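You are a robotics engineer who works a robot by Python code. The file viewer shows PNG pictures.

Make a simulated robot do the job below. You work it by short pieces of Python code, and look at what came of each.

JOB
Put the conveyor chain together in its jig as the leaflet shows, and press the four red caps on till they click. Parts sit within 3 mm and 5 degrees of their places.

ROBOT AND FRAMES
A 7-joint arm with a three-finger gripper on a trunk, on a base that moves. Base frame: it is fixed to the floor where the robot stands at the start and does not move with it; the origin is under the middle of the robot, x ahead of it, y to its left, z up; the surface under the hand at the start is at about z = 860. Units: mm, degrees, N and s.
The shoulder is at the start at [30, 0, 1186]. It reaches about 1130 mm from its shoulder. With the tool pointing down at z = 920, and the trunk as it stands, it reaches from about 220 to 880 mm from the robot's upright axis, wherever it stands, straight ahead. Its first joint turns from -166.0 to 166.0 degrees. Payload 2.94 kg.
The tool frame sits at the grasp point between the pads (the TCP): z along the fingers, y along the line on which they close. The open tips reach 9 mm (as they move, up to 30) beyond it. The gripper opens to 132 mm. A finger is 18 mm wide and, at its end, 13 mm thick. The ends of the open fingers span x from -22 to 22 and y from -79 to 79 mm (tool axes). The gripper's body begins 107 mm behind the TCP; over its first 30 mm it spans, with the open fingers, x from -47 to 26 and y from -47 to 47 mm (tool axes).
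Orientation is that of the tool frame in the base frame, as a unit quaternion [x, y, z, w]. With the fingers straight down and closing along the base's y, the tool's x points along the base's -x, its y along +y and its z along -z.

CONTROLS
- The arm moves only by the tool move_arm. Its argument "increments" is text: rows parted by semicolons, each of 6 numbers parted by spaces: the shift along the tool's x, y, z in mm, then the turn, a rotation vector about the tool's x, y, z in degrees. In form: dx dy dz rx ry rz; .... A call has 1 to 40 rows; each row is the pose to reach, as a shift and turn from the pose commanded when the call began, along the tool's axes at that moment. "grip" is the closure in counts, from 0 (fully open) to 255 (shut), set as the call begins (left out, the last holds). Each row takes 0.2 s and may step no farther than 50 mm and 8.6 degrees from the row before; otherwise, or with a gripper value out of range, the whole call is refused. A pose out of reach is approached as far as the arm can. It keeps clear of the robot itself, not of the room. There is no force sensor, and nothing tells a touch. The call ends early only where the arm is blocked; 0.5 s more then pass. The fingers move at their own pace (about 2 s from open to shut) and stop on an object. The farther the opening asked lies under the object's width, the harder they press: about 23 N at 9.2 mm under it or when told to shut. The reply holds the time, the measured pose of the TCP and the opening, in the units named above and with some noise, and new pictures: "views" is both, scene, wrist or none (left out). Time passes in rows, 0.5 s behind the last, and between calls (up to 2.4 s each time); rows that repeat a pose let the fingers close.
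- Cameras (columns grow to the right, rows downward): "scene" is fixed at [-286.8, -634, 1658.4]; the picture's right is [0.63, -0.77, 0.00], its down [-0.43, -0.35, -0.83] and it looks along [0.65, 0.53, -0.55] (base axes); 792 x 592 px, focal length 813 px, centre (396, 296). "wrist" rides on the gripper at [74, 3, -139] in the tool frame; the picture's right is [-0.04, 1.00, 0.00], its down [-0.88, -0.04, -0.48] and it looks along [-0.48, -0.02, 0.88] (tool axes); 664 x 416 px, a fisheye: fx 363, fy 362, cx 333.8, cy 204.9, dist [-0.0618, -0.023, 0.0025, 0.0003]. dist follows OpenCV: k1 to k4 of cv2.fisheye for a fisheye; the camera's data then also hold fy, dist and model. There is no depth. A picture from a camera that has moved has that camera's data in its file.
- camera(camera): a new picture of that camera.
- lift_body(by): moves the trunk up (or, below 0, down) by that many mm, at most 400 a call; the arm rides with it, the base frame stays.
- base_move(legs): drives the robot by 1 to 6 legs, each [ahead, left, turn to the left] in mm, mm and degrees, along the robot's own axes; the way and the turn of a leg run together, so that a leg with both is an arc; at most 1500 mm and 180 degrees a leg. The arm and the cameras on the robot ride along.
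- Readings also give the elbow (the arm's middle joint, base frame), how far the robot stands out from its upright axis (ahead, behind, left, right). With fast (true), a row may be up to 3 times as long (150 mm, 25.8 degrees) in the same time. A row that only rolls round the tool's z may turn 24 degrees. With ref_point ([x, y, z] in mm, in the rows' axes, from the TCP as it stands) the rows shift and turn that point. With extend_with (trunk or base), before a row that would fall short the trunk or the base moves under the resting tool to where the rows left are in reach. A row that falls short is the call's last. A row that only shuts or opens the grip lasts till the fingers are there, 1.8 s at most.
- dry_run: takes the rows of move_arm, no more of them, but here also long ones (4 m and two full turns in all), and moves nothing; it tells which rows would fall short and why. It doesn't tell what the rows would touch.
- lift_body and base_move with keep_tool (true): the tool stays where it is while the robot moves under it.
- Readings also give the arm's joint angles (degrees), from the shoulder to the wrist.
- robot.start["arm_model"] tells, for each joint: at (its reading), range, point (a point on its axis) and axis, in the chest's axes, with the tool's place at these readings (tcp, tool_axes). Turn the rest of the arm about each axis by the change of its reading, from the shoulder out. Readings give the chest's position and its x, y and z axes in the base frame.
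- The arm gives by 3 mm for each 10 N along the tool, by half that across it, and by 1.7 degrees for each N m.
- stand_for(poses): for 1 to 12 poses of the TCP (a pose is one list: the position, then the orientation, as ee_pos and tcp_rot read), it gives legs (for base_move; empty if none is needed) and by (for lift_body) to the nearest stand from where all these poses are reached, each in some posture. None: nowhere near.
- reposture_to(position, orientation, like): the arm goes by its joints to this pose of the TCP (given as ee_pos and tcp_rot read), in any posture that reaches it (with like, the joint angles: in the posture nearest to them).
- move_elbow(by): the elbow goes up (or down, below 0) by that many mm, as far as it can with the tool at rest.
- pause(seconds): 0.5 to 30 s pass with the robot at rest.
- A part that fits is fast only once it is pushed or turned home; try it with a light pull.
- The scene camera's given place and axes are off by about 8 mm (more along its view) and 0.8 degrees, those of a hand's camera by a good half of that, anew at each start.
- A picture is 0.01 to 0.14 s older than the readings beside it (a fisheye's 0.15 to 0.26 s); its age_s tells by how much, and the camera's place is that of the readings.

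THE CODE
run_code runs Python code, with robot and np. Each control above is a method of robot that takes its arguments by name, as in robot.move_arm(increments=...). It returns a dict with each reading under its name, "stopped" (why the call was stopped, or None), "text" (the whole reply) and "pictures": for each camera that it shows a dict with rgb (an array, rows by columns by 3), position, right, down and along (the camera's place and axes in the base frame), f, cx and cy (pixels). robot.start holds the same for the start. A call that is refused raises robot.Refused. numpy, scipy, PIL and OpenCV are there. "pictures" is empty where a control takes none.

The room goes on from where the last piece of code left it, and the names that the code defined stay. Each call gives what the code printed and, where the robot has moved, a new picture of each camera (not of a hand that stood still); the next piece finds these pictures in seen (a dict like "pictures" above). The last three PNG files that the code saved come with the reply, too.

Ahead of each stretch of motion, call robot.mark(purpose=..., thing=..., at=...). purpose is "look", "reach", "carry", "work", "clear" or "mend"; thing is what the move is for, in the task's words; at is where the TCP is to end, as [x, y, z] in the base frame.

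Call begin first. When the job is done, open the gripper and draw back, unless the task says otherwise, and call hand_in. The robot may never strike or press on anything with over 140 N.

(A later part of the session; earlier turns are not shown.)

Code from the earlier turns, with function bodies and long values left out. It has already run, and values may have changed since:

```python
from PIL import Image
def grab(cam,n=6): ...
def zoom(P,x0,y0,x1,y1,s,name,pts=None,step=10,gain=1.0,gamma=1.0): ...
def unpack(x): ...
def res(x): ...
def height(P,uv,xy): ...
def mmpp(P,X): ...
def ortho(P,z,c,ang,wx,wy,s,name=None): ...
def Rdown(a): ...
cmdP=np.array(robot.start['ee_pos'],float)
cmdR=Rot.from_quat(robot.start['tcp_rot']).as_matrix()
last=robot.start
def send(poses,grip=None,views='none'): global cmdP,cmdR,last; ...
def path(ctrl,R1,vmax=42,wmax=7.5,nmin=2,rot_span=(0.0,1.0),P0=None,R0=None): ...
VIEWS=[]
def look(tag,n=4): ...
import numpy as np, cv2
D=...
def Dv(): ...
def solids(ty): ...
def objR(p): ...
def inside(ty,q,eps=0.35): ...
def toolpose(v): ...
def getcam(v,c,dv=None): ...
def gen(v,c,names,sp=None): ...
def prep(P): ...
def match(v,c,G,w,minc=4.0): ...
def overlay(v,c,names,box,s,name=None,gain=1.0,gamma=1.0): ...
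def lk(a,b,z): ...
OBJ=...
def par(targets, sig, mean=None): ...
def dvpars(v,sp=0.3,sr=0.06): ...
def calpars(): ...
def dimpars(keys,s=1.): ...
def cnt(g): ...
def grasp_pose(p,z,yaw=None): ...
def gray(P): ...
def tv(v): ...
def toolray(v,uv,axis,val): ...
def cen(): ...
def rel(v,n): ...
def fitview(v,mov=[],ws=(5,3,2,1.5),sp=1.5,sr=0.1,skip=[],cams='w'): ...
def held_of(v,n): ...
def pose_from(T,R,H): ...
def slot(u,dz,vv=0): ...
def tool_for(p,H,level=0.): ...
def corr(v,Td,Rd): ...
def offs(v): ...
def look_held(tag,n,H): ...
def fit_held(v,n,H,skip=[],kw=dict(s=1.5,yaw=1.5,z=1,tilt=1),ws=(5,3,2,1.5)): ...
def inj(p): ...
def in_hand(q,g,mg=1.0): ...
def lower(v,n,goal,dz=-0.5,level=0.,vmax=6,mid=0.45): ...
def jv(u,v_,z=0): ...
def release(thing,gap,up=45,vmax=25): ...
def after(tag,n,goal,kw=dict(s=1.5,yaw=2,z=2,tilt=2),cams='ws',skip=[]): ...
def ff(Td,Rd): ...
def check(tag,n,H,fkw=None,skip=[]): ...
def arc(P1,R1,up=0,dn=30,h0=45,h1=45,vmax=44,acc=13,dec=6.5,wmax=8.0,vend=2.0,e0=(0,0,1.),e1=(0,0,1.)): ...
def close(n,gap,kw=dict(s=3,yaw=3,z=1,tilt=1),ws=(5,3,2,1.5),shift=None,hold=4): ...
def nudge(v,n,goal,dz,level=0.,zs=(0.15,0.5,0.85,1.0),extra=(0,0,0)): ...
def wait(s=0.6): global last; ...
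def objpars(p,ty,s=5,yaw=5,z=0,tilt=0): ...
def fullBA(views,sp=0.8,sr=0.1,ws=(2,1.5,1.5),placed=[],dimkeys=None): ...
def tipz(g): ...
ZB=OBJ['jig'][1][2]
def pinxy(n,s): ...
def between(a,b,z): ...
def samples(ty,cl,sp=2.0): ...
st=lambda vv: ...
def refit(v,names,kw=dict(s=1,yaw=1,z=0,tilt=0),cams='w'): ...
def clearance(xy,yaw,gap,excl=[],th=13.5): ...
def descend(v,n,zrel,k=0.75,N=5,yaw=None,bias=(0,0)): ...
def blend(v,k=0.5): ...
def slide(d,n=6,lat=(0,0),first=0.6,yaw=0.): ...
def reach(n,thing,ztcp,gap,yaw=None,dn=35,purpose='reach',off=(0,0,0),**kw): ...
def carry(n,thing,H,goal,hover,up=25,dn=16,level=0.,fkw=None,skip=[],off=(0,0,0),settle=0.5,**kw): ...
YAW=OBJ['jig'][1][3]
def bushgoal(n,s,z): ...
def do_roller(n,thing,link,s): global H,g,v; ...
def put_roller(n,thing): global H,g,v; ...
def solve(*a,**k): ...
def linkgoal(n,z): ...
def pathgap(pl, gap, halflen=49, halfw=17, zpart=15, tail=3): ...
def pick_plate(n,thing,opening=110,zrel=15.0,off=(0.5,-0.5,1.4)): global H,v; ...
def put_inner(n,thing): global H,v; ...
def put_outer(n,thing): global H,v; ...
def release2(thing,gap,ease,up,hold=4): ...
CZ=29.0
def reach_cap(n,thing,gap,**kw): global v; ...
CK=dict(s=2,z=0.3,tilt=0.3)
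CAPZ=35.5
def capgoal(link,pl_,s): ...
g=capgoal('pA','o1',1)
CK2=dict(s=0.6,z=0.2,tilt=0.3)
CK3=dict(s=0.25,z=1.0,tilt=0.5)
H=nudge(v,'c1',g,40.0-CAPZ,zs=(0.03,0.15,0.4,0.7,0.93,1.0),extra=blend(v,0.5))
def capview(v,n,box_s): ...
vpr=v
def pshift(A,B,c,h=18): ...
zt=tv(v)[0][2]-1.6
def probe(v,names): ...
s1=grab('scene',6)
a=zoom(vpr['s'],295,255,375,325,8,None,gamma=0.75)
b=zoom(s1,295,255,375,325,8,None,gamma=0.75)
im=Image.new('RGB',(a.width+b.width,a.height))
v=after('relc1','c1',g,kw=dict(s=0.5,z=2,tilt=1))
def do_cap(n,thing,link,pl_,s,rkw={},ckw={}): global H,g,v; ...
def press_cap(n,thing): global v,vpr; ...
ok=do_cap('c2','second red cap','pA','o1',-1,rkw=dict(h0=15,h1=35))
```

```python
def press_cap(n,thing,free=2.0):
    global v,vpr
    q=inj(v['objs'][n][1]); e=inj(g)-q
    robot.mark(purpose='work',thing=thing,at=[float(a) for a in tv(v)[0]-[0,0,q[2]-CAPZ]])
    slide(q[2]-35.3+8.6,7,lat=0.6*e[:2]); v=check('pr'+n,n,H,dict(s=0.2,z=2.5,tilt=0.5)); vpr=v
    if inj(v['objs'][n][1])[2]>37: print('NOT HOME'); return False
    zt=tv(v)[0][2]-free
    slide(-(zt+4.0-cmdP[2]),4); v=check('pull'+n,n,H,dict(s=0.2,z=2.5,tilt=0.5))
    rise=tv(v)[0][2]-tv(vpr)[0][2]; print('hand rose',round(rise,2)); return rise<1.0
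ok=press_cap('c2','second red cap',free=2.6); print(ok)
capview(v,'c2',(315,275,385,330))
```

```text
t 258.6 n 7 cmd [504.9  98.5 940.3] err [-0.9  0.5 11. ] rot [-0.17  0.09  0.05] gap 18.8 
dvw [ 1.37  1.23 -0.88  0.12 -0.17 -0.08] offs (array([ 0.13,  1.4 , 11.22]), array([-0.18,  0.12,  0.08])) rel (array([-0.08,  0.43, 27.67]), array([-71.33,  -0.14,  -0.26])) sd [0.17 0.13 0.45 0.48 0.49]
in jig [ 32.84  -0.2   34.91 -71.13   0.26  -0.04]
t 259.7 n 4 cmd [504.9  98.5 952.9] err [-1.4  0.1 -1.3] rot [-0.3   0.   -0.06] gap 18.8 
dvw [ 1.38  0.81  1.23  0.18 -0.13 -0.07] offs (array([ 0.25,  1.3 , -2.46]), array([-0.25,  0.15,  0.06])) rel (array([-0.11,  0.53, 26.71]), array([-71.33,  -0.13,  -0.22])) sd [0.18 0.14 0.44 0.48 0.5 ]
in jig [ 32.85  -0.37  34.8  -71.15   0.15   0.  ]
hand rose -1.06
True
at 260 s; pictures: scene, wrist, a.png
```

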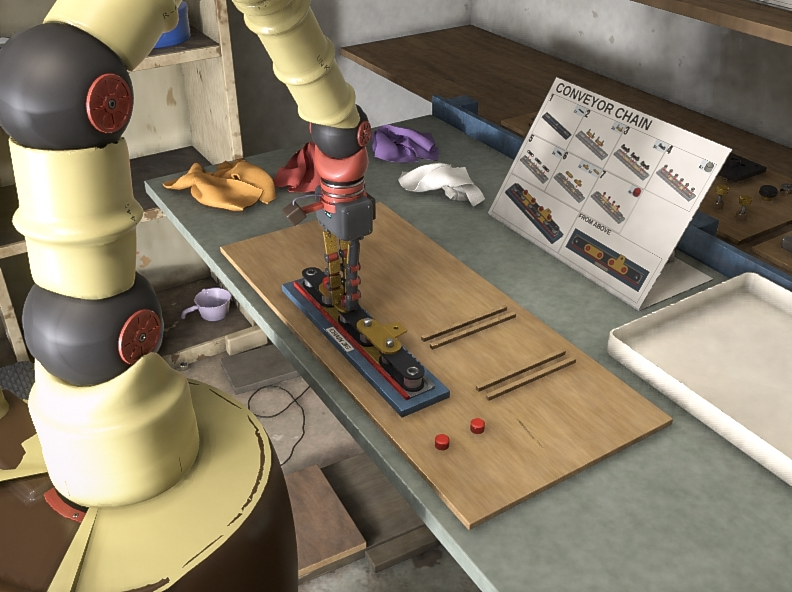

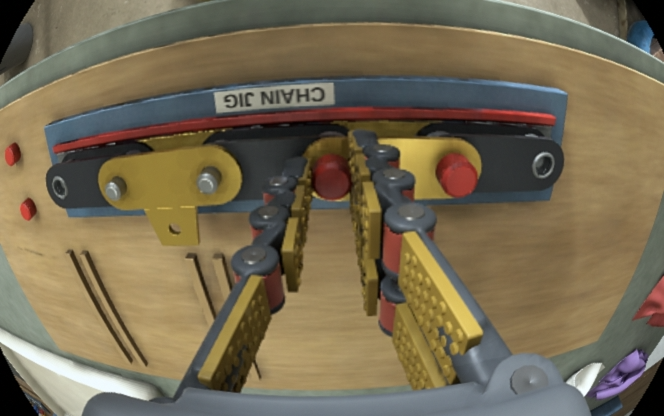

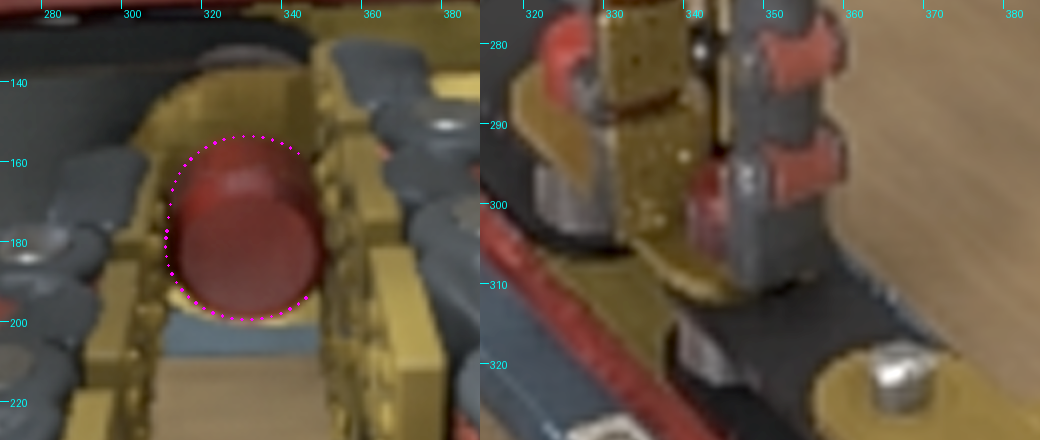

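```python
release('second red cap',38,up=23)
v=after('relc2','c2',g,kw=dict(s=0.5,z=2,tilt=1))
refit(v,['pB','o2'])
Td,Rd=grasp_pose(OBJ['c3'][1],ZB+CZ,YAW); pl=arc(*ff(Td,Rd),dn=40,h0=22,h1=45); print('gap',pathgap(pl,38))
for P_,R_ in pl: print(np.round((P_-OBJ['jig'][1][:3])@objR(OBJ['jig'][1])-[0,0,13.2+26],0),end='')
```

```text
t 261.4 n 3 cmd [504.9  98.5 975.9] err [-1.7  0.6 -0.7] rot [ 0.15 -0.07  0.05] gap 37.1 
offs (array([-0.94,  1.65, -0.49]), array([0.04, 0.17, 0.01])) c2 [ 32.49   0.26  35.66 -71.19   0.02   0.26] sd [0.18 0.12 0.44 0.76 0.88]
pB [-62.46  -0.37   0.68   0.66   0.     0.  ]
o2 [-62.41  -0.09  31.8    0.78  -0.3    0.33]
gap 16.3
[24. -2. 66.][ 3. -4. 70.][-31.  -8.  72.][-74. -13.  72.][-116.  -18.   70.][-159.  -23.   66.][-200.  -28.   60.][-234.  -32.   52.][-261.  -35.   41.][-270.  -36.   21.][-270.  -36.    4.][-270.  -36.   -7.][-270.  -36.  -12.]
at 261 s; pictures: scene, wrist
```

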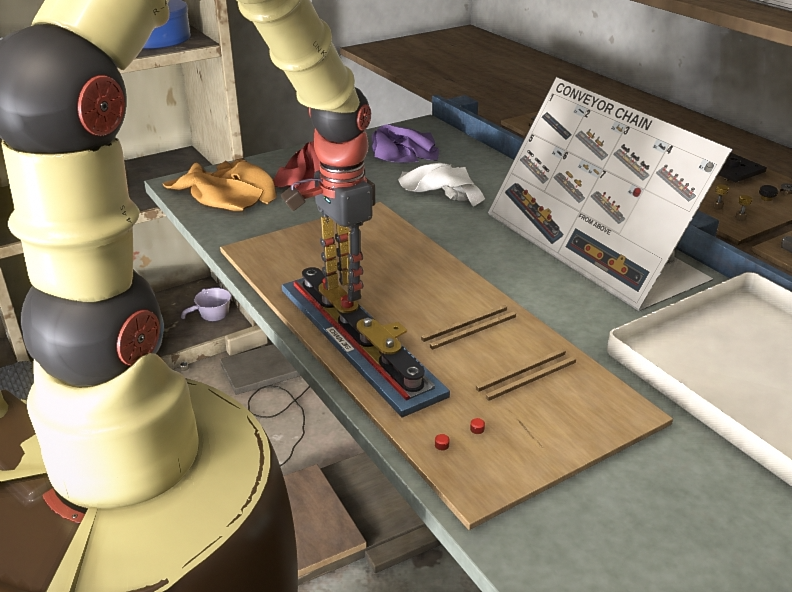

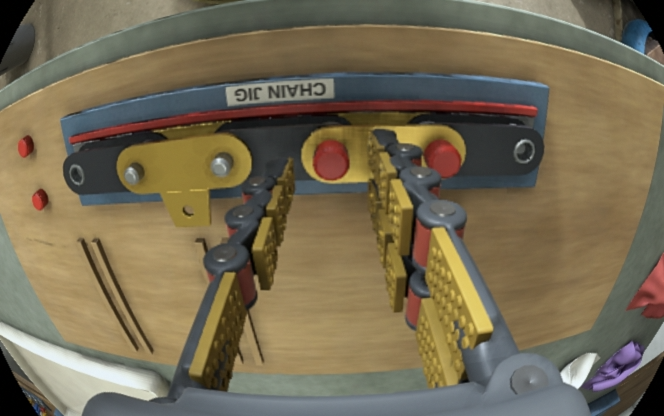

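```python
ok=do_cap('c3','third red cap','pB','o2',1,rkw=dict(dn=40,h0=22,h1=45,off=(-0.3,-0.5,0.7)),ckw=dict(up=42,h0=48,dn=14,h1=16)); print(ok)
```

```text
t 265.0 n 13 cmd [ 441.9 -197.6  902.2] err [-1.5  1.3  1.7] rot [ 0.11 -0.28  0.17] gap 37.1 
offs (array([-0.7 ,  0.97,  3.87]), array([ 0.28, -0.15,  0.18])) rel (array([ 0.29, -0.88, 30.36]), array([-71.37,  -0.06,   0.16]))
c3 [-269.69  -34.91  -13.24  -71.19    0.      0.  ]
[ 0.35 -0.87 30.28]
t 266.3 n 6 cmd [ 441.5 -198.2  901.3] err [-1.1  1.2  2.7] rot [ 0.13 -0.16  0.17] gap 19.3 
offs (array([-1.26,  2.13,  3.34]), array([ 0.27, -0.05,  0.17])) rel (array([-0.92,  0.44, 28.97]), array([-71.36,   0.04,   0.13])) moved [ 0.57  1.36 -0.01  0.   -0.01 -0.  ]
pin vs hole [ 0.31 -0.16]
[-30.69   0.14  35.5  -71.19   0.     0.  ]
path gap 23.8
t 270.4 n 15 cmd [484.2  39.3 965.6] err [0.1 0.8 3. ] rot [ 0.11 -0.28 -0.  ] gap 19.3 
t 270.9 err [0.5 1.2 2.5] gap 19.3
dvw [ 1.45  0.88  0.81  0.18 -0.15 -0.09] offs (array([0.37, 2.08, 1.89]), array([-0.01,  0.05, -0.05])) rel (array([-0.88,  0.41, 28.97]), array([-71.36,   0.03,   0.1 ])) sd [0.13 0.12 0.2  0.3  0.3 ]
in jig [-29.26  -0.41  49.6  -71.24  -0.26   0.1 ]
t 272.3 n 6 cmd [483.6  38.6 956. ] err [-1.1  0.5  1.7] rot [-0.03 -0.07 -0.05] gap 19.3 
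dvw [ 0.93  0.54  0.63  0.09 -0.2  -0.13] offs (array([-0.26,  1.38,  3.28]), array([-0.15,  0.13, -0.11])) rel (array([-0.87,  0.46, 28.66]), array([-71.36,  -0.01,   0.11])) sd [0.19 0.14 0.46 0.48 0.49]
in jig [-30.94   0.29  41.7  -71.26  -0.24   0.13]
True
at 272 s; pictures: scene, wrist
```

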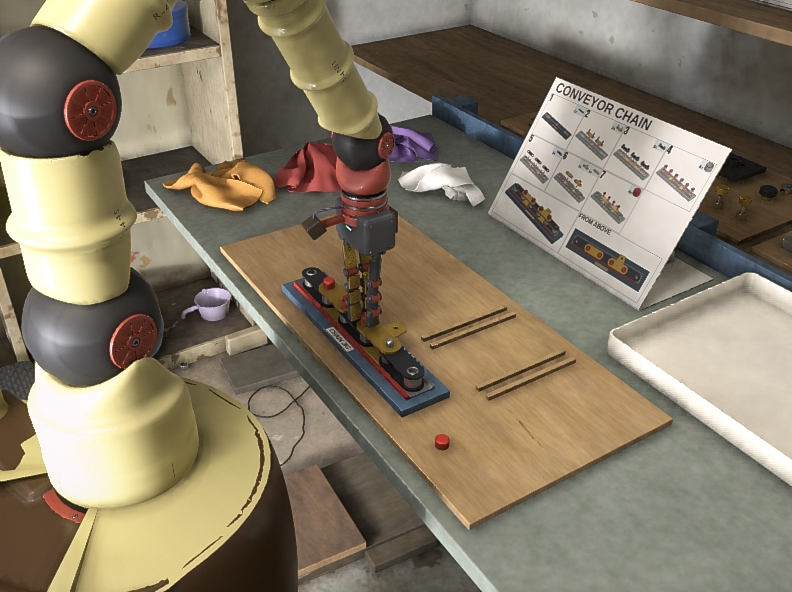

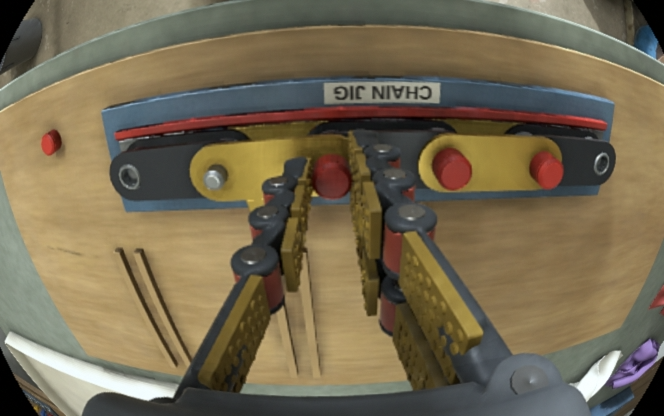

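```python
ok=press_cap('c3','third red cap',free=2.2); print(ok)
capview(v,'c3',(335,295,405,350))
```

```text
t 274.0 n 7 cmd [483.7  38.7 941. ] err [-0.  -0.6  9.4] rot [-0.2  -0.39 -0.16] gap 19.0 
dvw [ 1.94  1.71 -0.15  0.19 -0.33 -0.1 ] offs (array([ 0.72,  1.02, 10.12]), array([-0.15, -0.01, -0.08])) rel (array([-0.89,  0.47, 27.68]), array([-71.36,   0.02,   0.13])) sd [0.19 0.14 0.45 0.48 0.5 ]
in jig [-30.78  -0.93  34.52 -71.22  -0.26  -0.04]
t 275.0 n 4 cmd [483.7  38.7 952.9] err [-0.1  0.1 -3.3] rot [-0.2  -0.39 -0.16] gap 19.0 
dvw [ 1.35  1.34  0.97  0.21 -0.16 -0.14] offs (array([ 0.1 ,  1.16, -1.9 ]), array([-0.2 , -0.05, -0.08])) rel (array([-0.8 ,  0.31, 27.5 ]), array([-71.36,  -0.03,  -0.01])) sd [0.17 0.14 0.45 0.48 0.5 ]
in jig [-31.02  -0.23  34.61 -71.23  -0.18  -0.07]
hand rose -0.1
True
at 275 s; pictures: scene, wrist, a.png
```

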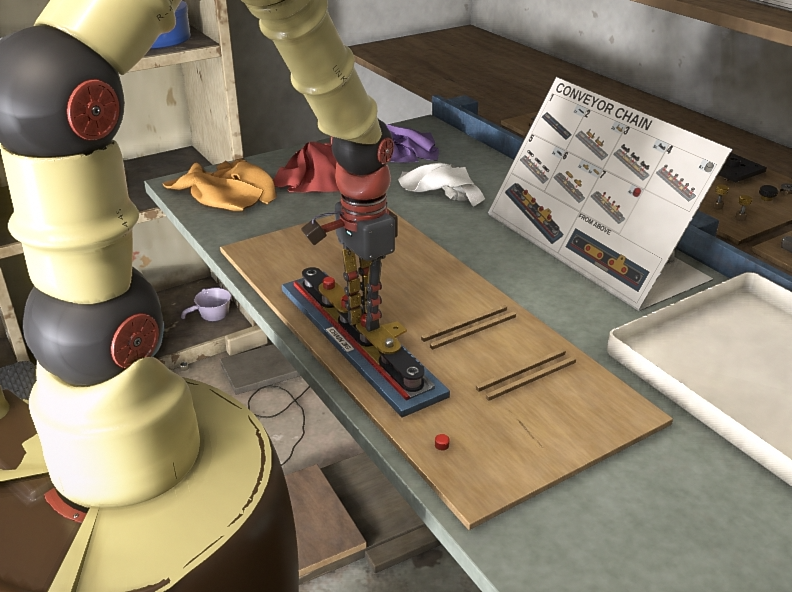

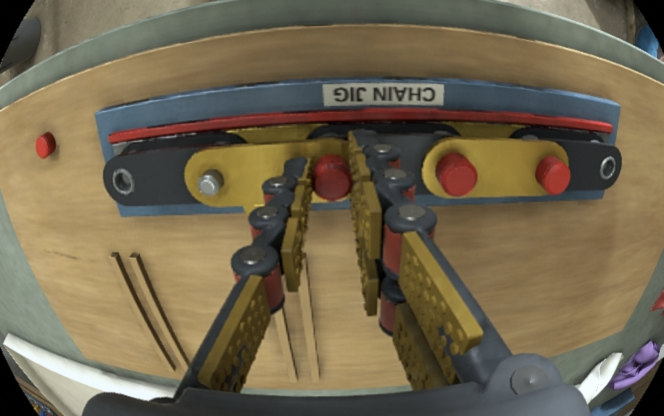

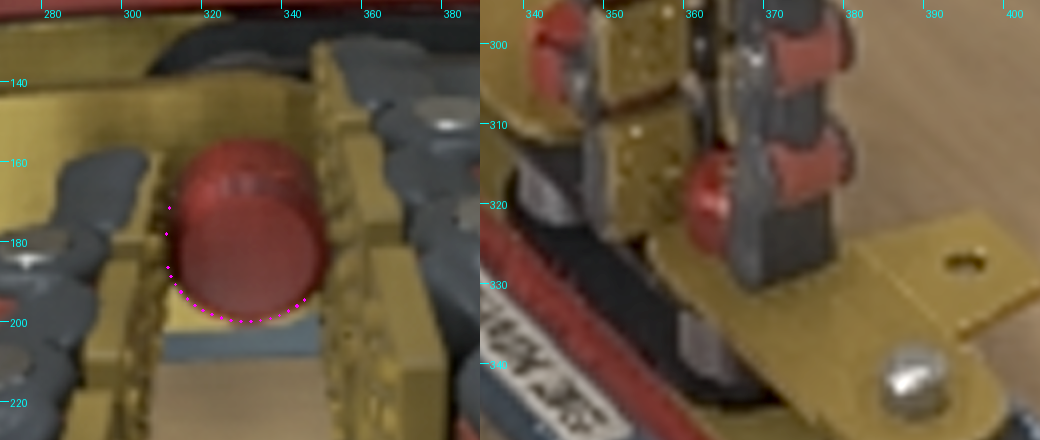

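```python
release('third red cap',38,up=23)
v=after('relc3','c3',g,kw=dict(s=0.5,z=2,tilt=1))
refit(v,['pB','o2'])
Td,Rd=grasp_pose(OBJ['c4'][1],ZB+CZ,YAW); pl=arc(*ff(Td,Rd),dn=42,h0=20,h1=45); pg=pathgap(pl,38); print('gap',pg)
tips=[np.round((P_-OBJ['jig'][1][:3])@objR(OBJ['jig'][1])-[0,0,13.2+26],0) for P_,R_ in pl]; print(*tips)
if pg>9 and all(t[2]>42 for t in tips if t[0]>-225):
    ok=do_cap('c4','fourth red cap','pB','o2',-1,rkw=dict(dn=42,h0=20,h1=45,off=(-0.3,0,1.0)),ckw=dict(up=44,h0=40,dn=12,h1=14)); print(ok)
```

```text
t 276.9 n 3 cmd [483.7  38.7 975.9] err [-0.2 -0.6  1.9] rot [-0.05 -0.18 -0.05] gap 37.4 
offs (array([-0.78,  0.7 ,  2.71]), array([ 0.04, -0.02, -0.05])) c3 [-30.66   0.18  35.79 -71.19  -0.02   0.4 ] sd [0.18 0.12 0.42 0.75 0.88]
pB [-62.45  -0.25   0.68   0.62   0.     0.  ]
o2 [-62.51  -0.19  31.8    0.36  -0.3    0.33]
gap 16.3
[-39.   1.  66.] [-59.   3.  70.] [-90.   6.  72.] [-131.   10.   71.] [-172.   14.   68.] [-211.   18.   62.] [-243.   21.   53.] [-266.   23.   40.] [-270.   24.   19.] [-270.   24.    3.] [-270.   24.   -7.] [-270.   24.  -12.]
t 280.4 n 12 cmd [ 385.2 -178.7  901.9] err [-1.   0.3  2.9] rot [ 0.02 -0.14  0.05] gap 37.4 
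offs (array([-0.79, -0.12,  3.19]), array([0.19, 0.03, 0.16])) rel (array([ 0.64,  0.74, 29.39]), array([-71.36,   0.09,   0.02]))
c4 [-269.94   25.06  -13.24  -71.19    0.      0.  ]
[ 0.52  0.68 29.72]
t 282.6 n 6 cmd [ 385.  -178.4  901.6] err [-0.4  0.5  3. ] rot [ 0.04 -0.03  0.05] gap 18.7 
offs (array([-0.95,  0.88,  3.58]), array([0.16, 0.09, 0.09])) rel (array([ 0.14,  0.48, 29.48]), array([-71.29,   0.14,  -0.06])) moved [ 0.19  1.14 -0.02  0.    0.01 -0.01]
pin vs hole [ 0.21 -0.  ]
[-94.22  -0.51  35.5  -71.19   0.     0.  ]
path gap 22.6
t 286.4 n 13 cmd [465.3 -21.4 966.1] err [-0.7  1.5  2.1] rot [-0.08 -0.01 -0.04] gap 18.7 
t 286.9 err [-0.8  1.6  2. ] gap 18.7
dvw [ 1.39  0.49 -0.39  0.12 -0.13 -0.09] offs (array([-0.21,  1.69,  2.41]), array([-0.01,  0.16,  0.03])) rel (array([ 0.04,  0.48, 29.43]), array([-71.29,   0.11,  -0.08])) sd [0.12 0.13 0.19 0.3  0.3 ]
in jig [-93.34  -0.72  50.15 -71.16  -0.13   0.09]
t 288.3 n 6 cmd [464.9 -21.9 956. ] err [-1.  -0.5  1.9] rot [ 0.04 -0.19 -0.01] gap 18.7 
dvw [ 1.39  1.55 -0.44  0.21 -0.11 -0.03] offs (array([-0.41,  0.73,  4.13]), array([0.16, 0.07, 0.03])) rel (array([ 0.12,  0.52, 29.11]), array([-71.29,   0.05,  -0.1 ])) sd [0.19 0.14 0.47 0.48 0.49]
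in jig [-94.68  -0.6   42.05 -71.19   0.25  -0.17]
True
at 288 s; pictures: scene, wrist
```

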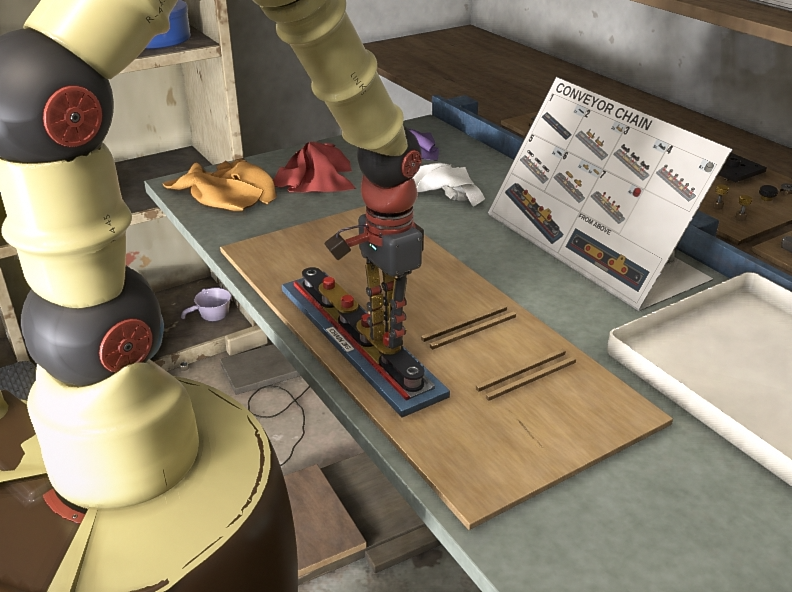

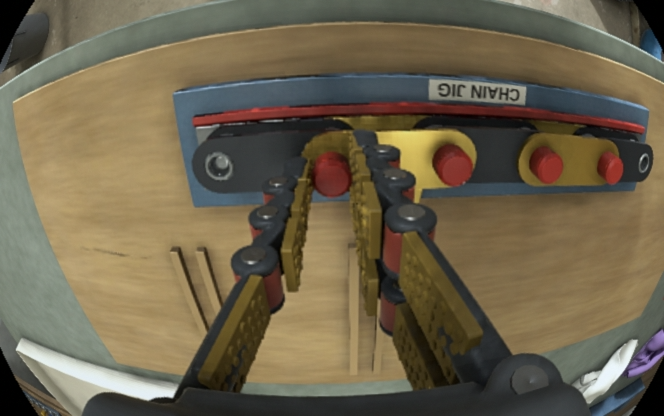

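```python
ok=press_cap('c4','fourth red cap',free=2.6); print(ok)
capview(v,'c4',(355,315,425,370))
```

```text
t 289.8 n 7 cmd [464.9 -21.6 940.6] err [-0.3 -0.4 10.7] rot [-0.05 -0.06 -0.01] gap 18.7 
dvw [ 0.7   1.02 -1.17  0.1  -0.13  0.  ] offs (array([-0.32,  0.8 , 11.89]), array([ 0.07, -0.01,  0.12])) rel (array([ 0.06,  0.52, 27.71]), array([-71.29,   0.05,  -0.05])) sd [0.17 0.13 0.44 0.48 0.5 ]
in jig [-94.34  -0.71  35.86 -71.11   0.11  -0.24]
t 291.0 n 4 cmd [464.9 -21.6 953.9] err [-1.2  0.  -0.2] rot [-0.43 -0.23 -0.12] gap 18.7 
dvw [-0.32  0.7   1.13  0.06  0.06 -0.04] offs (array([-0.48,  1.09, -1.56]), array([-0.12, -0.03,  0.03])) rel (array([ 0.05,  0.49, 26.14]), array([-71.29,   0.03,  -0.06])) sd [0.17 0.13 0.43 0.49 0.5 ]
in jig [-94.23  -0.51  37.27 -71.2   -0.06  -0.24]
hand rose -0.16
True
at 291 s; pictures: scene, wrist, a.png
```

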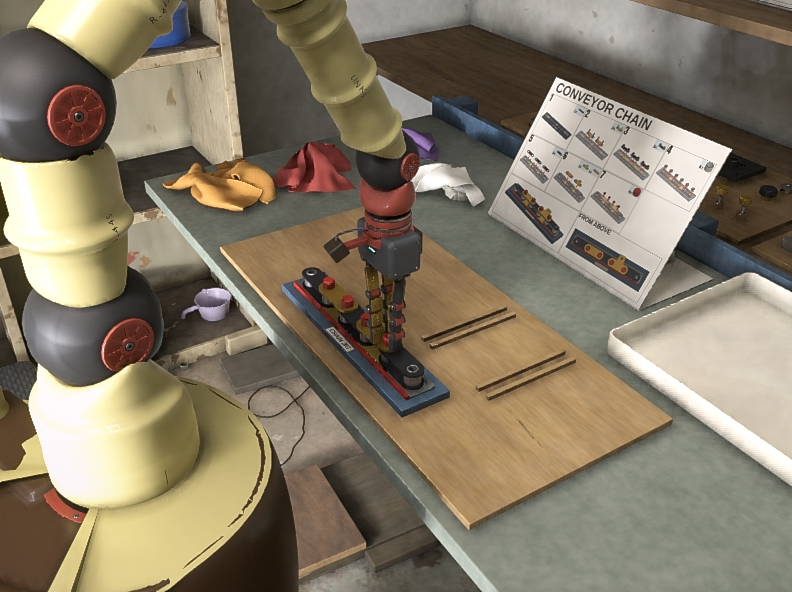

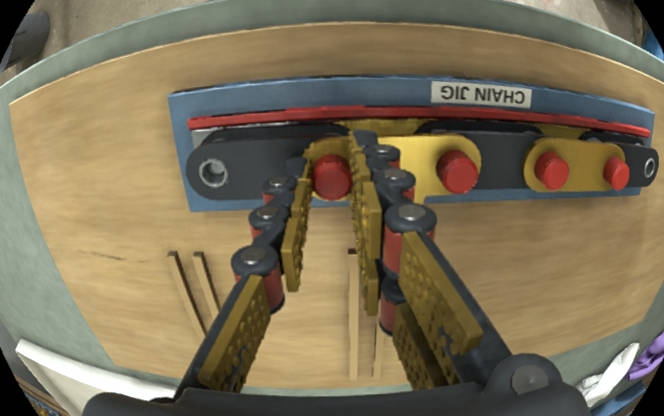

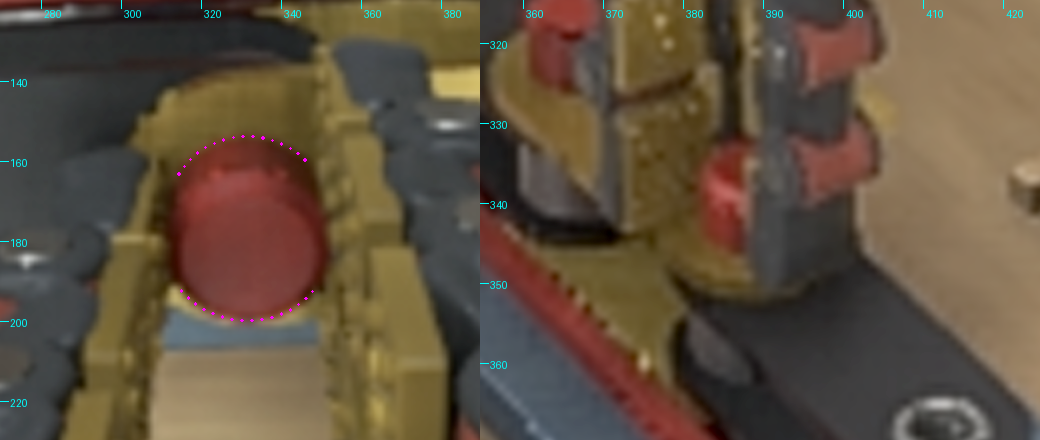

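```python
vo=[x for x in VIEWS if x['tag']=='onc4'][0]
for vv in(vo,vpr,v):
    print(vv['tag'],np.round(tv(vv)[0],2)); probe(vv,['o2','i3'])
    for n in('c3','c2'):
        q=OBJ[n][1].copy(); v2=dict(vv); v2['objs']=dict(vv['objs']); v2['objs'][n]=('cap',q); solve([(v2,'w',[n])],objpars(q,'cap',s=0.3,z=3)); print(n,inj(q)[:3])
v['s']=grab('scene',10)
ims=[zoom(x['s'],360,310,430,395,6.8,None,gamma=0.7) for x in(vo,vpr,v)]
im2=[zoom(x['w'],290,120,370,215,5.9,None,gamma=0.7) for x in(vo,vpr,v)]
im=Image.new('RGB',(1430,1140))
for i in range(3): im.paste(ims[i],(i*476,0)); im.paste(im2[i],(i*476,578))
im.save('a.png')
for x in(vpr,v): print([pshift(vo['s'],x['s'],c,6) for c in[(413,371),(400,366),(388,365),(367,320),(398,345)]])
```

```text
onc4 [464.46 -21.17 960.08]
o2 ends z [32.93, 32.59]
i3 ends z [25.5, 28.39]
c3 [-30.84   0.39  36.25]
c2 [32.4   0.23 35.84]
prc4 [464.59 -20.82 952.49]
o2 ends z [31.85, 31.76]
i3 ends z [25.88, 27.67]
c3 [-30.91   0.29  36.35]
c2 [32.41  0.24 35.79]
pullc4 [464.43 -20.53 952.33]
o2 ends z [32.19, 32.65]
i3 ends z [27.12, 29.93]
c3 [-30.67   0.54  37.02]
c2 [32.32  0.18 35.5 ]
Traceback (most recent call last):
  File "code109", line 13, in <module>
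    for x in(vpr,v): print([pshift(vo['s'],x['s'],c,6) for c in[(413,371),(400,366),(388,365),(367,320),(398,345)]])
                            ~~~~~~^^^^^^^^^^^^^^^^^^^^
  File "code100", line 4, in pshift
    W=np.eye(2,3,dtype=np.float32); cc,W=cv2.findTransformECC(a,b,W,cv2.MOTION_TRANSLATION,(3,60,1e-6),None,1); return np.round(W[:,2],2)
                                         ~~~~~~~~~~~~~~~~~~~~^^^^^^^^^^^^^^^^^^^^^^^^^^^^^^^^^^^^^^^^^^^^^^^^^
cv2.error: OpenCV(4.12.0) /io/opencv/modules/video/src/ecc.cpp:589: error: (-7:Iterations do not converge) The algorithm stopped before its convergence. The correlation is going to be minimized. Images may be uncorrelated or non-overlapped in function 'findTransformECC'
at 291 s; pictures: a.png
```

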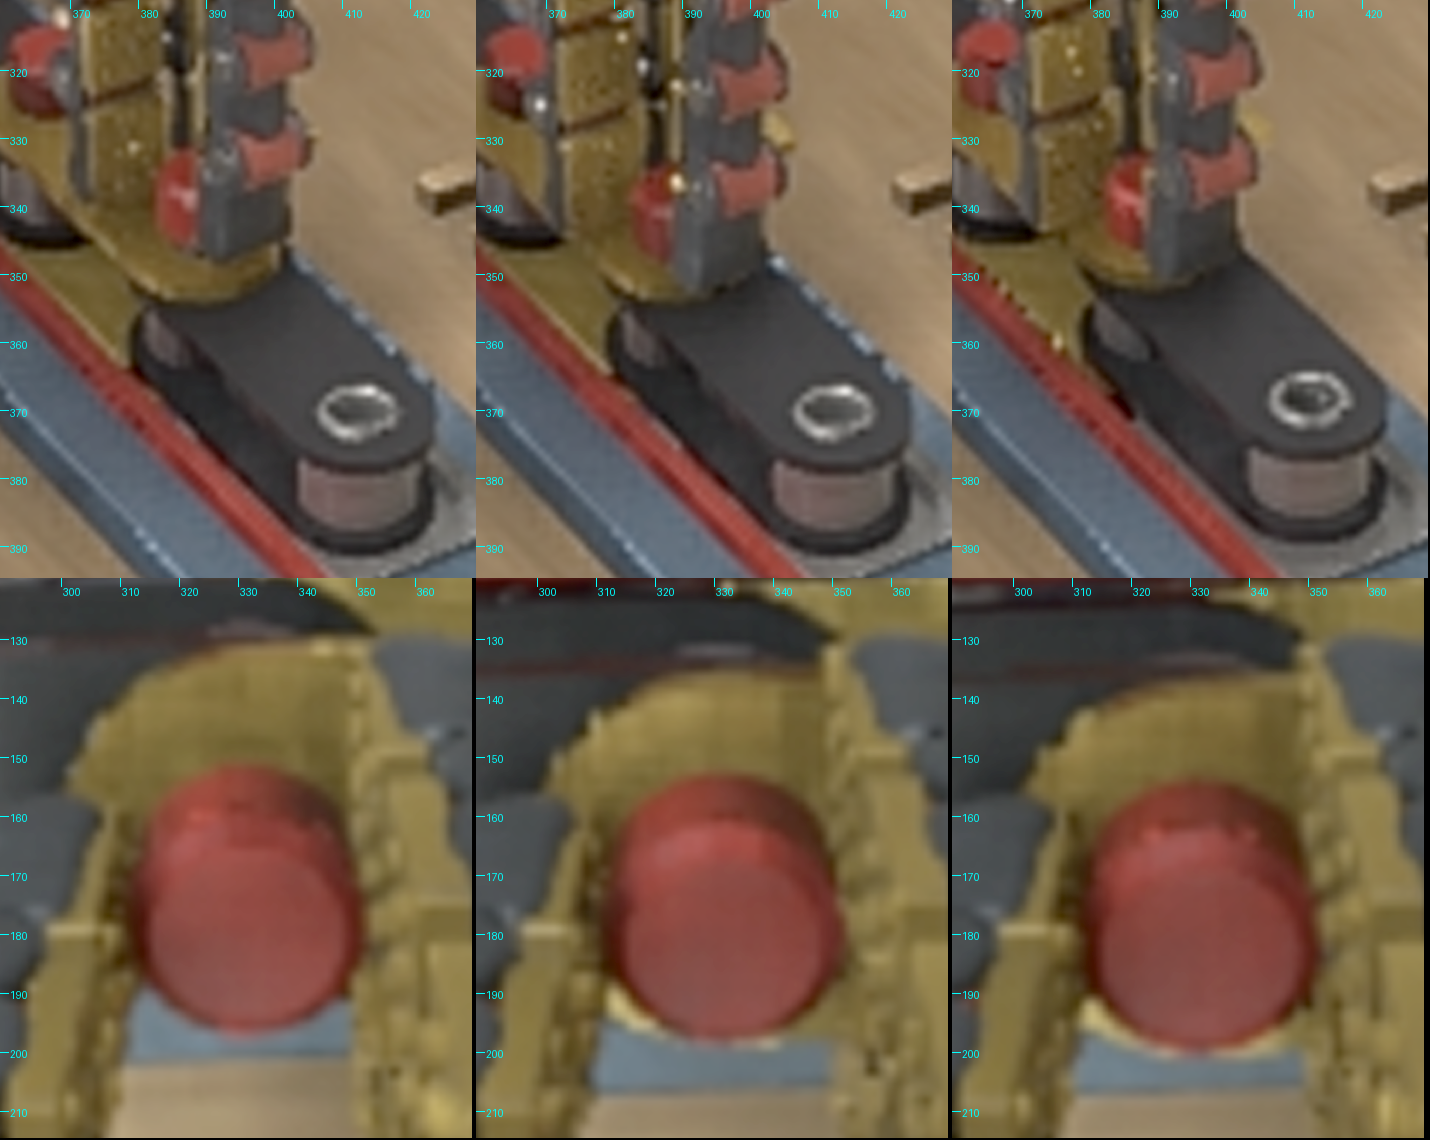

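```python
robot.mark(purpose='work',thing='fourth red cap',at=[float(a) for a in tv(v)[0]-[0,0,2.3]])
slide(7.0,4); v=check('setc4','c4',H,dict(s=0.2,z=3,tilt=0.5)); print(np.round(tv(v)[0],2))
v['s']=grab('scene',10)
ims=[zoom(x['s'],360,310,430,395,6.8,None,gamma=0.7) for x in(vo,v)]
im=Image.new('RGB',(952,578))
for i in range(2): im.paste(ims[i],(i*476,0))
im.save('a.png')
```

```text
t 291.9 n 4 cmd [464.9 -21.6 946.9] err [-1.2 -0.5  4.2] rot [ 0.06 -0.08 -0.01] gap 18.7 
dvw [ 0.84  0.61  0.24  0.15 -0.17 -0.03] offs (array([-0.68,  0.76,  4.  ]), array([ 0.12, -0.05,  0.06])) rel (array([ 0.05,  0.51, 26.05]), array([-71.29,   0.06,  -0.06])) sd [0.17 0.12 0.44 0.48 0.5 ]
in jig [-94.49  -0.4   35.92 -71.17   0.17  -0.29]
[464.23 -20.87 950.9 ]
at 292 s; pictures: scene, wrist, a.png
```

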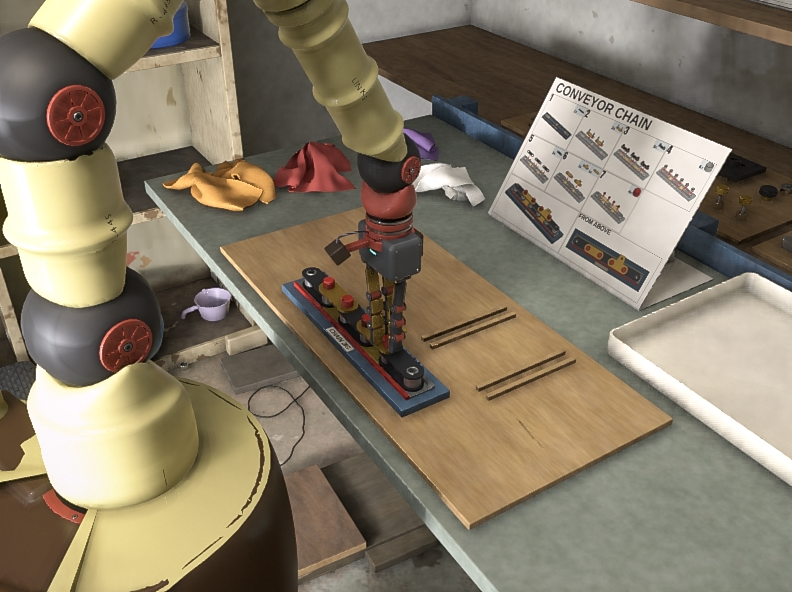

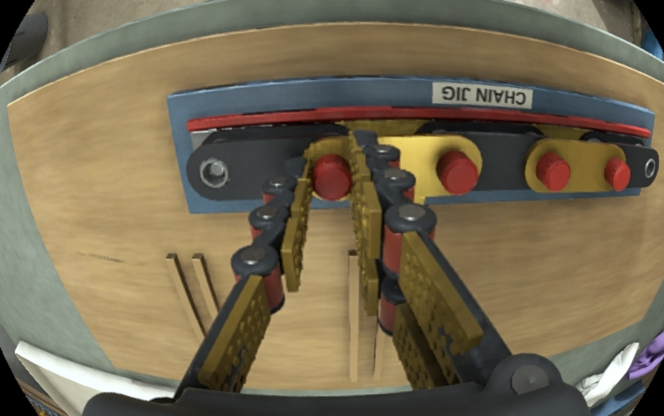

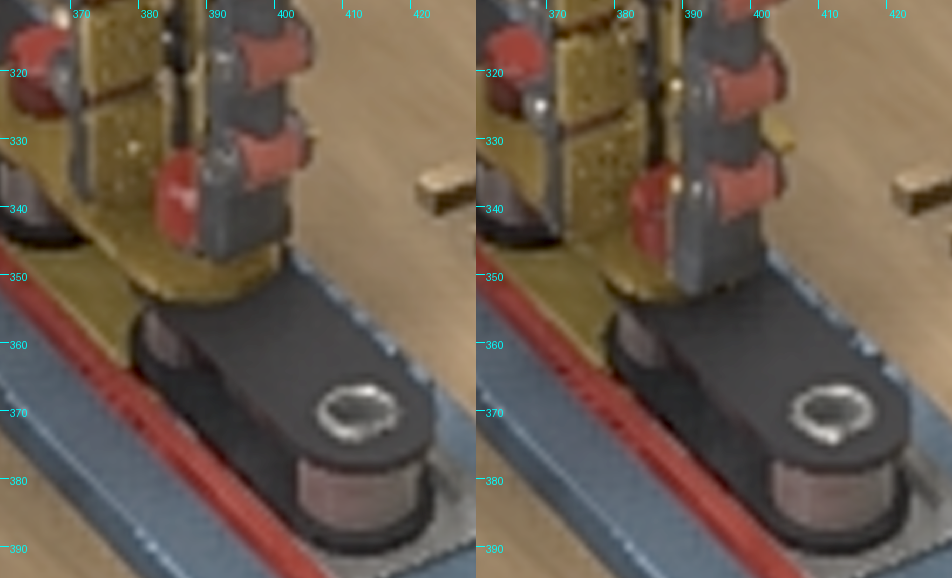

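```python
release2('fourth red cap',44,1.5,34,hold=5)
v=after('relc4','c4',g,kw=dict(s=0.5,z=2,tilt=0.3))
v['s']=grab('scene',16)
for n in('c1','c2','c3','c4'):
    out=[]
    for cams in('ws','w'):
        q=OBJ[n][1].copy(); q[4:]=0; v2=dict(v); v2['objs']=dict(v['objs']); v2['objs'][n]=('cap',q)
        try:
            x,e=solve([(v2,c,[n]) for c in cams],objpars(q,'cap',s=0.5,z=3),ws=(2,1.5,1.5)); out.append((inj(q)[:3],round(e[2],2)))
        except Exception as ex: out.append('hidden')
    print(n,out)
overlay(v,'s',['c1','c2','c3','c4'],(295,260,435,400),7,'a.png',gamma=0.75);
```

```text
t 293.8 n 7 cmd [464.9 -21.6 980.9] err [-1.5  1.7  2.8] rot [-0.05 -0.06 -0.01] gap 43.1 
offs (array([-0.81,  2.4 ,  2.15]), array([ 0.02, -0.04,  0.06])) c4 [-94.35  -0.5   35.77 -71.19  -0.     0.03] sd [0.17 0.1  0.41 0.29 0.3 ]
c1 [(array([95.89, -0.67, 35.96]), np.float64(0.45)), (array([95.79, -0.61, 36.16]), np.float64(0.49))]
c2 [(array([32.45,  0.13, 35.72]), np.float64(0.49)), (array([32.32,  0.23, 35.98]), np.float64(0.6))]
c3 [(array([-30.75,   0.23,  35.71]), np.float64(0.61)), (array([-30.7 ,   0.2 ,  35.56]), np.float64(0.97))]
c4 [(array([-94.36,  -0.47,  35.84]), np.float64(0.42)), (array([-94.34,  -0.32,  36.23]), np.float64(0.79))]
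at 294 s; pictures: scene, wrist, a.png
```

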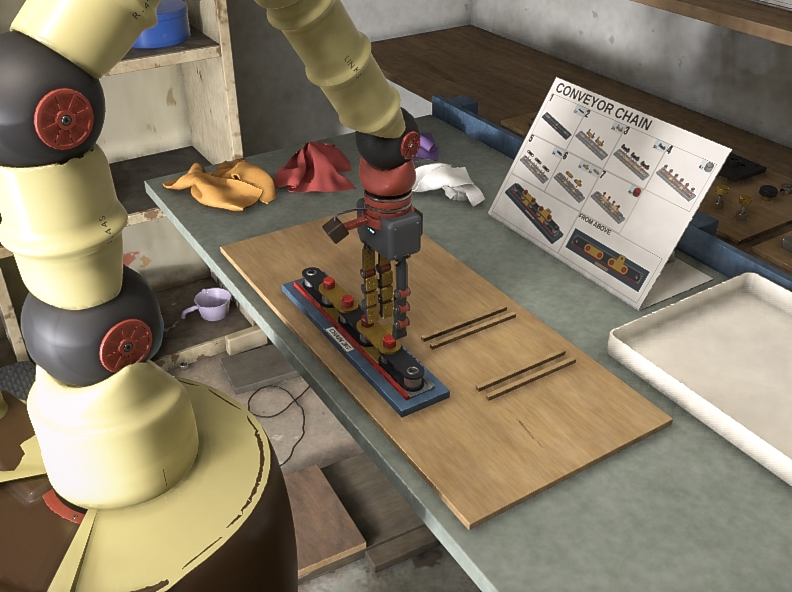

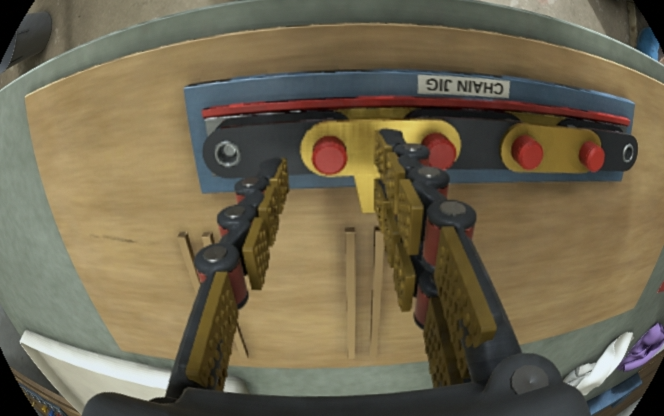

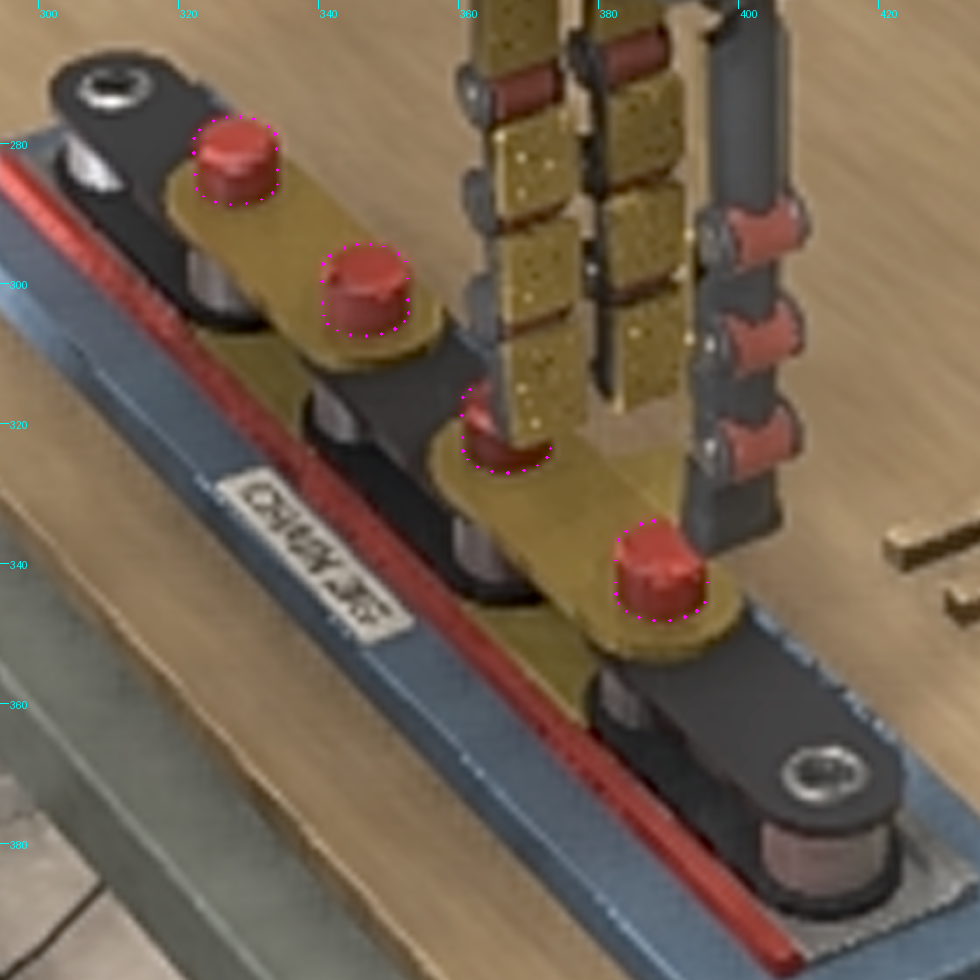

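```python
robot.mark(purpose='clear',thing='conveyor chain',at=[float(a) for a in cmdP+[0,0,130]])
r=send(path([cmdP+[0,0,130]],cmdR,vmax=35),grip=0)
print(cmdP)
try:
    print(r['text'])
except Exception as e:
    print(r)
```

```text
t 295.4 n 6 cmd [ 464.9  -21.6 1110.9] err [-3.   0.6  1.1] rot [-0.18 -0.16  0.22] gap 131.6 
[ 464.91360961  -21.62590716 1110.8949866 ]
time: 295.4
ee_pos: [461.9, -21.0, 1112.0]
tcp_rot: [0.161, 0.987, -0.001, 0.003]
finger_gap: 131.6
joint angles: [2.8, -9.3, 29.3, 108.4, -0.3, 51.2, 16.0]
elbow: [109.3, -4.2, 1604.2]
joints allow a turn about the tool's z of: [150.0, -180.0]
trunk travel left (down, up): [-250.0, 290.0]
robot x, y, heading: [0.5, 0.2, -0.2]
stands out: [514.0, 270.0, 275.0, 270.0]
chest position: [2.6, 1.5, 1189.3]
chest axes: [[1.0, 0.0, -0.0028], [0.0, 1.0, -0.0009], [0.0028, 0.0009, 1.0]]
at 295 s; pictures: scene, wrist
```

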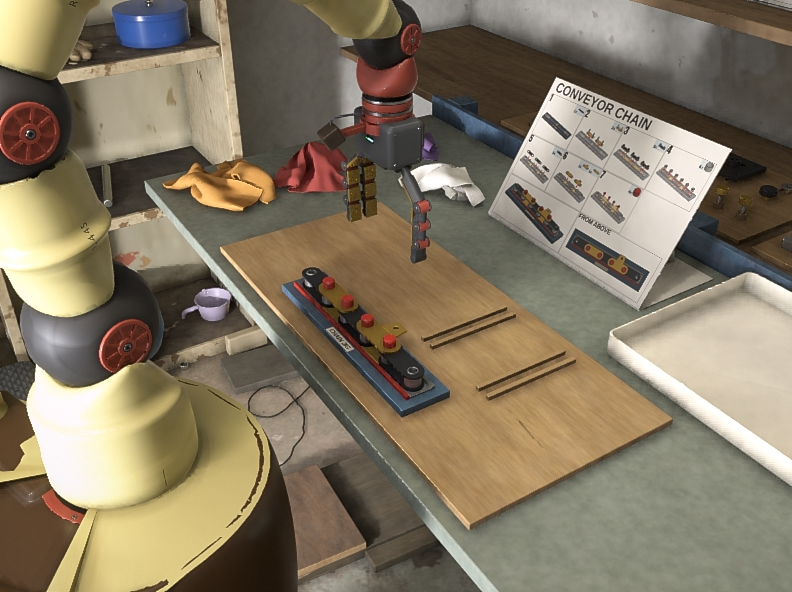

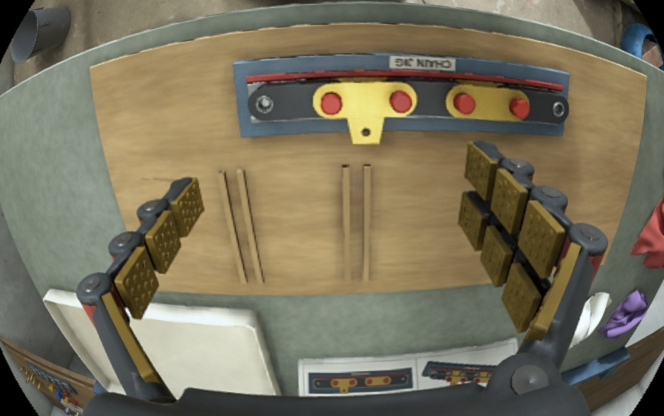

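```python
from PIL import Image
s=seen['scene']['rgb']; w=seen['wrist']['rgb']
Image.fromarray(s[250:430,265:465].astype('uint8')).resize((1000,900),Image.LANCZOS).save('/tmp/f1.png')
Image.fromarray(s[70:315,480:740].astype('uint8')).resize((1170,1102),Image.LANCZOS).save('/tmp/f2.png')
Image.fromarray(w[40:160,220:590].astype('uint8')).resize((1480,480),Image.LANCZOS).save('/tmp/f3.png')
```

```text
at 295 s; pictures: f1.png, f2.png, f3.png
```

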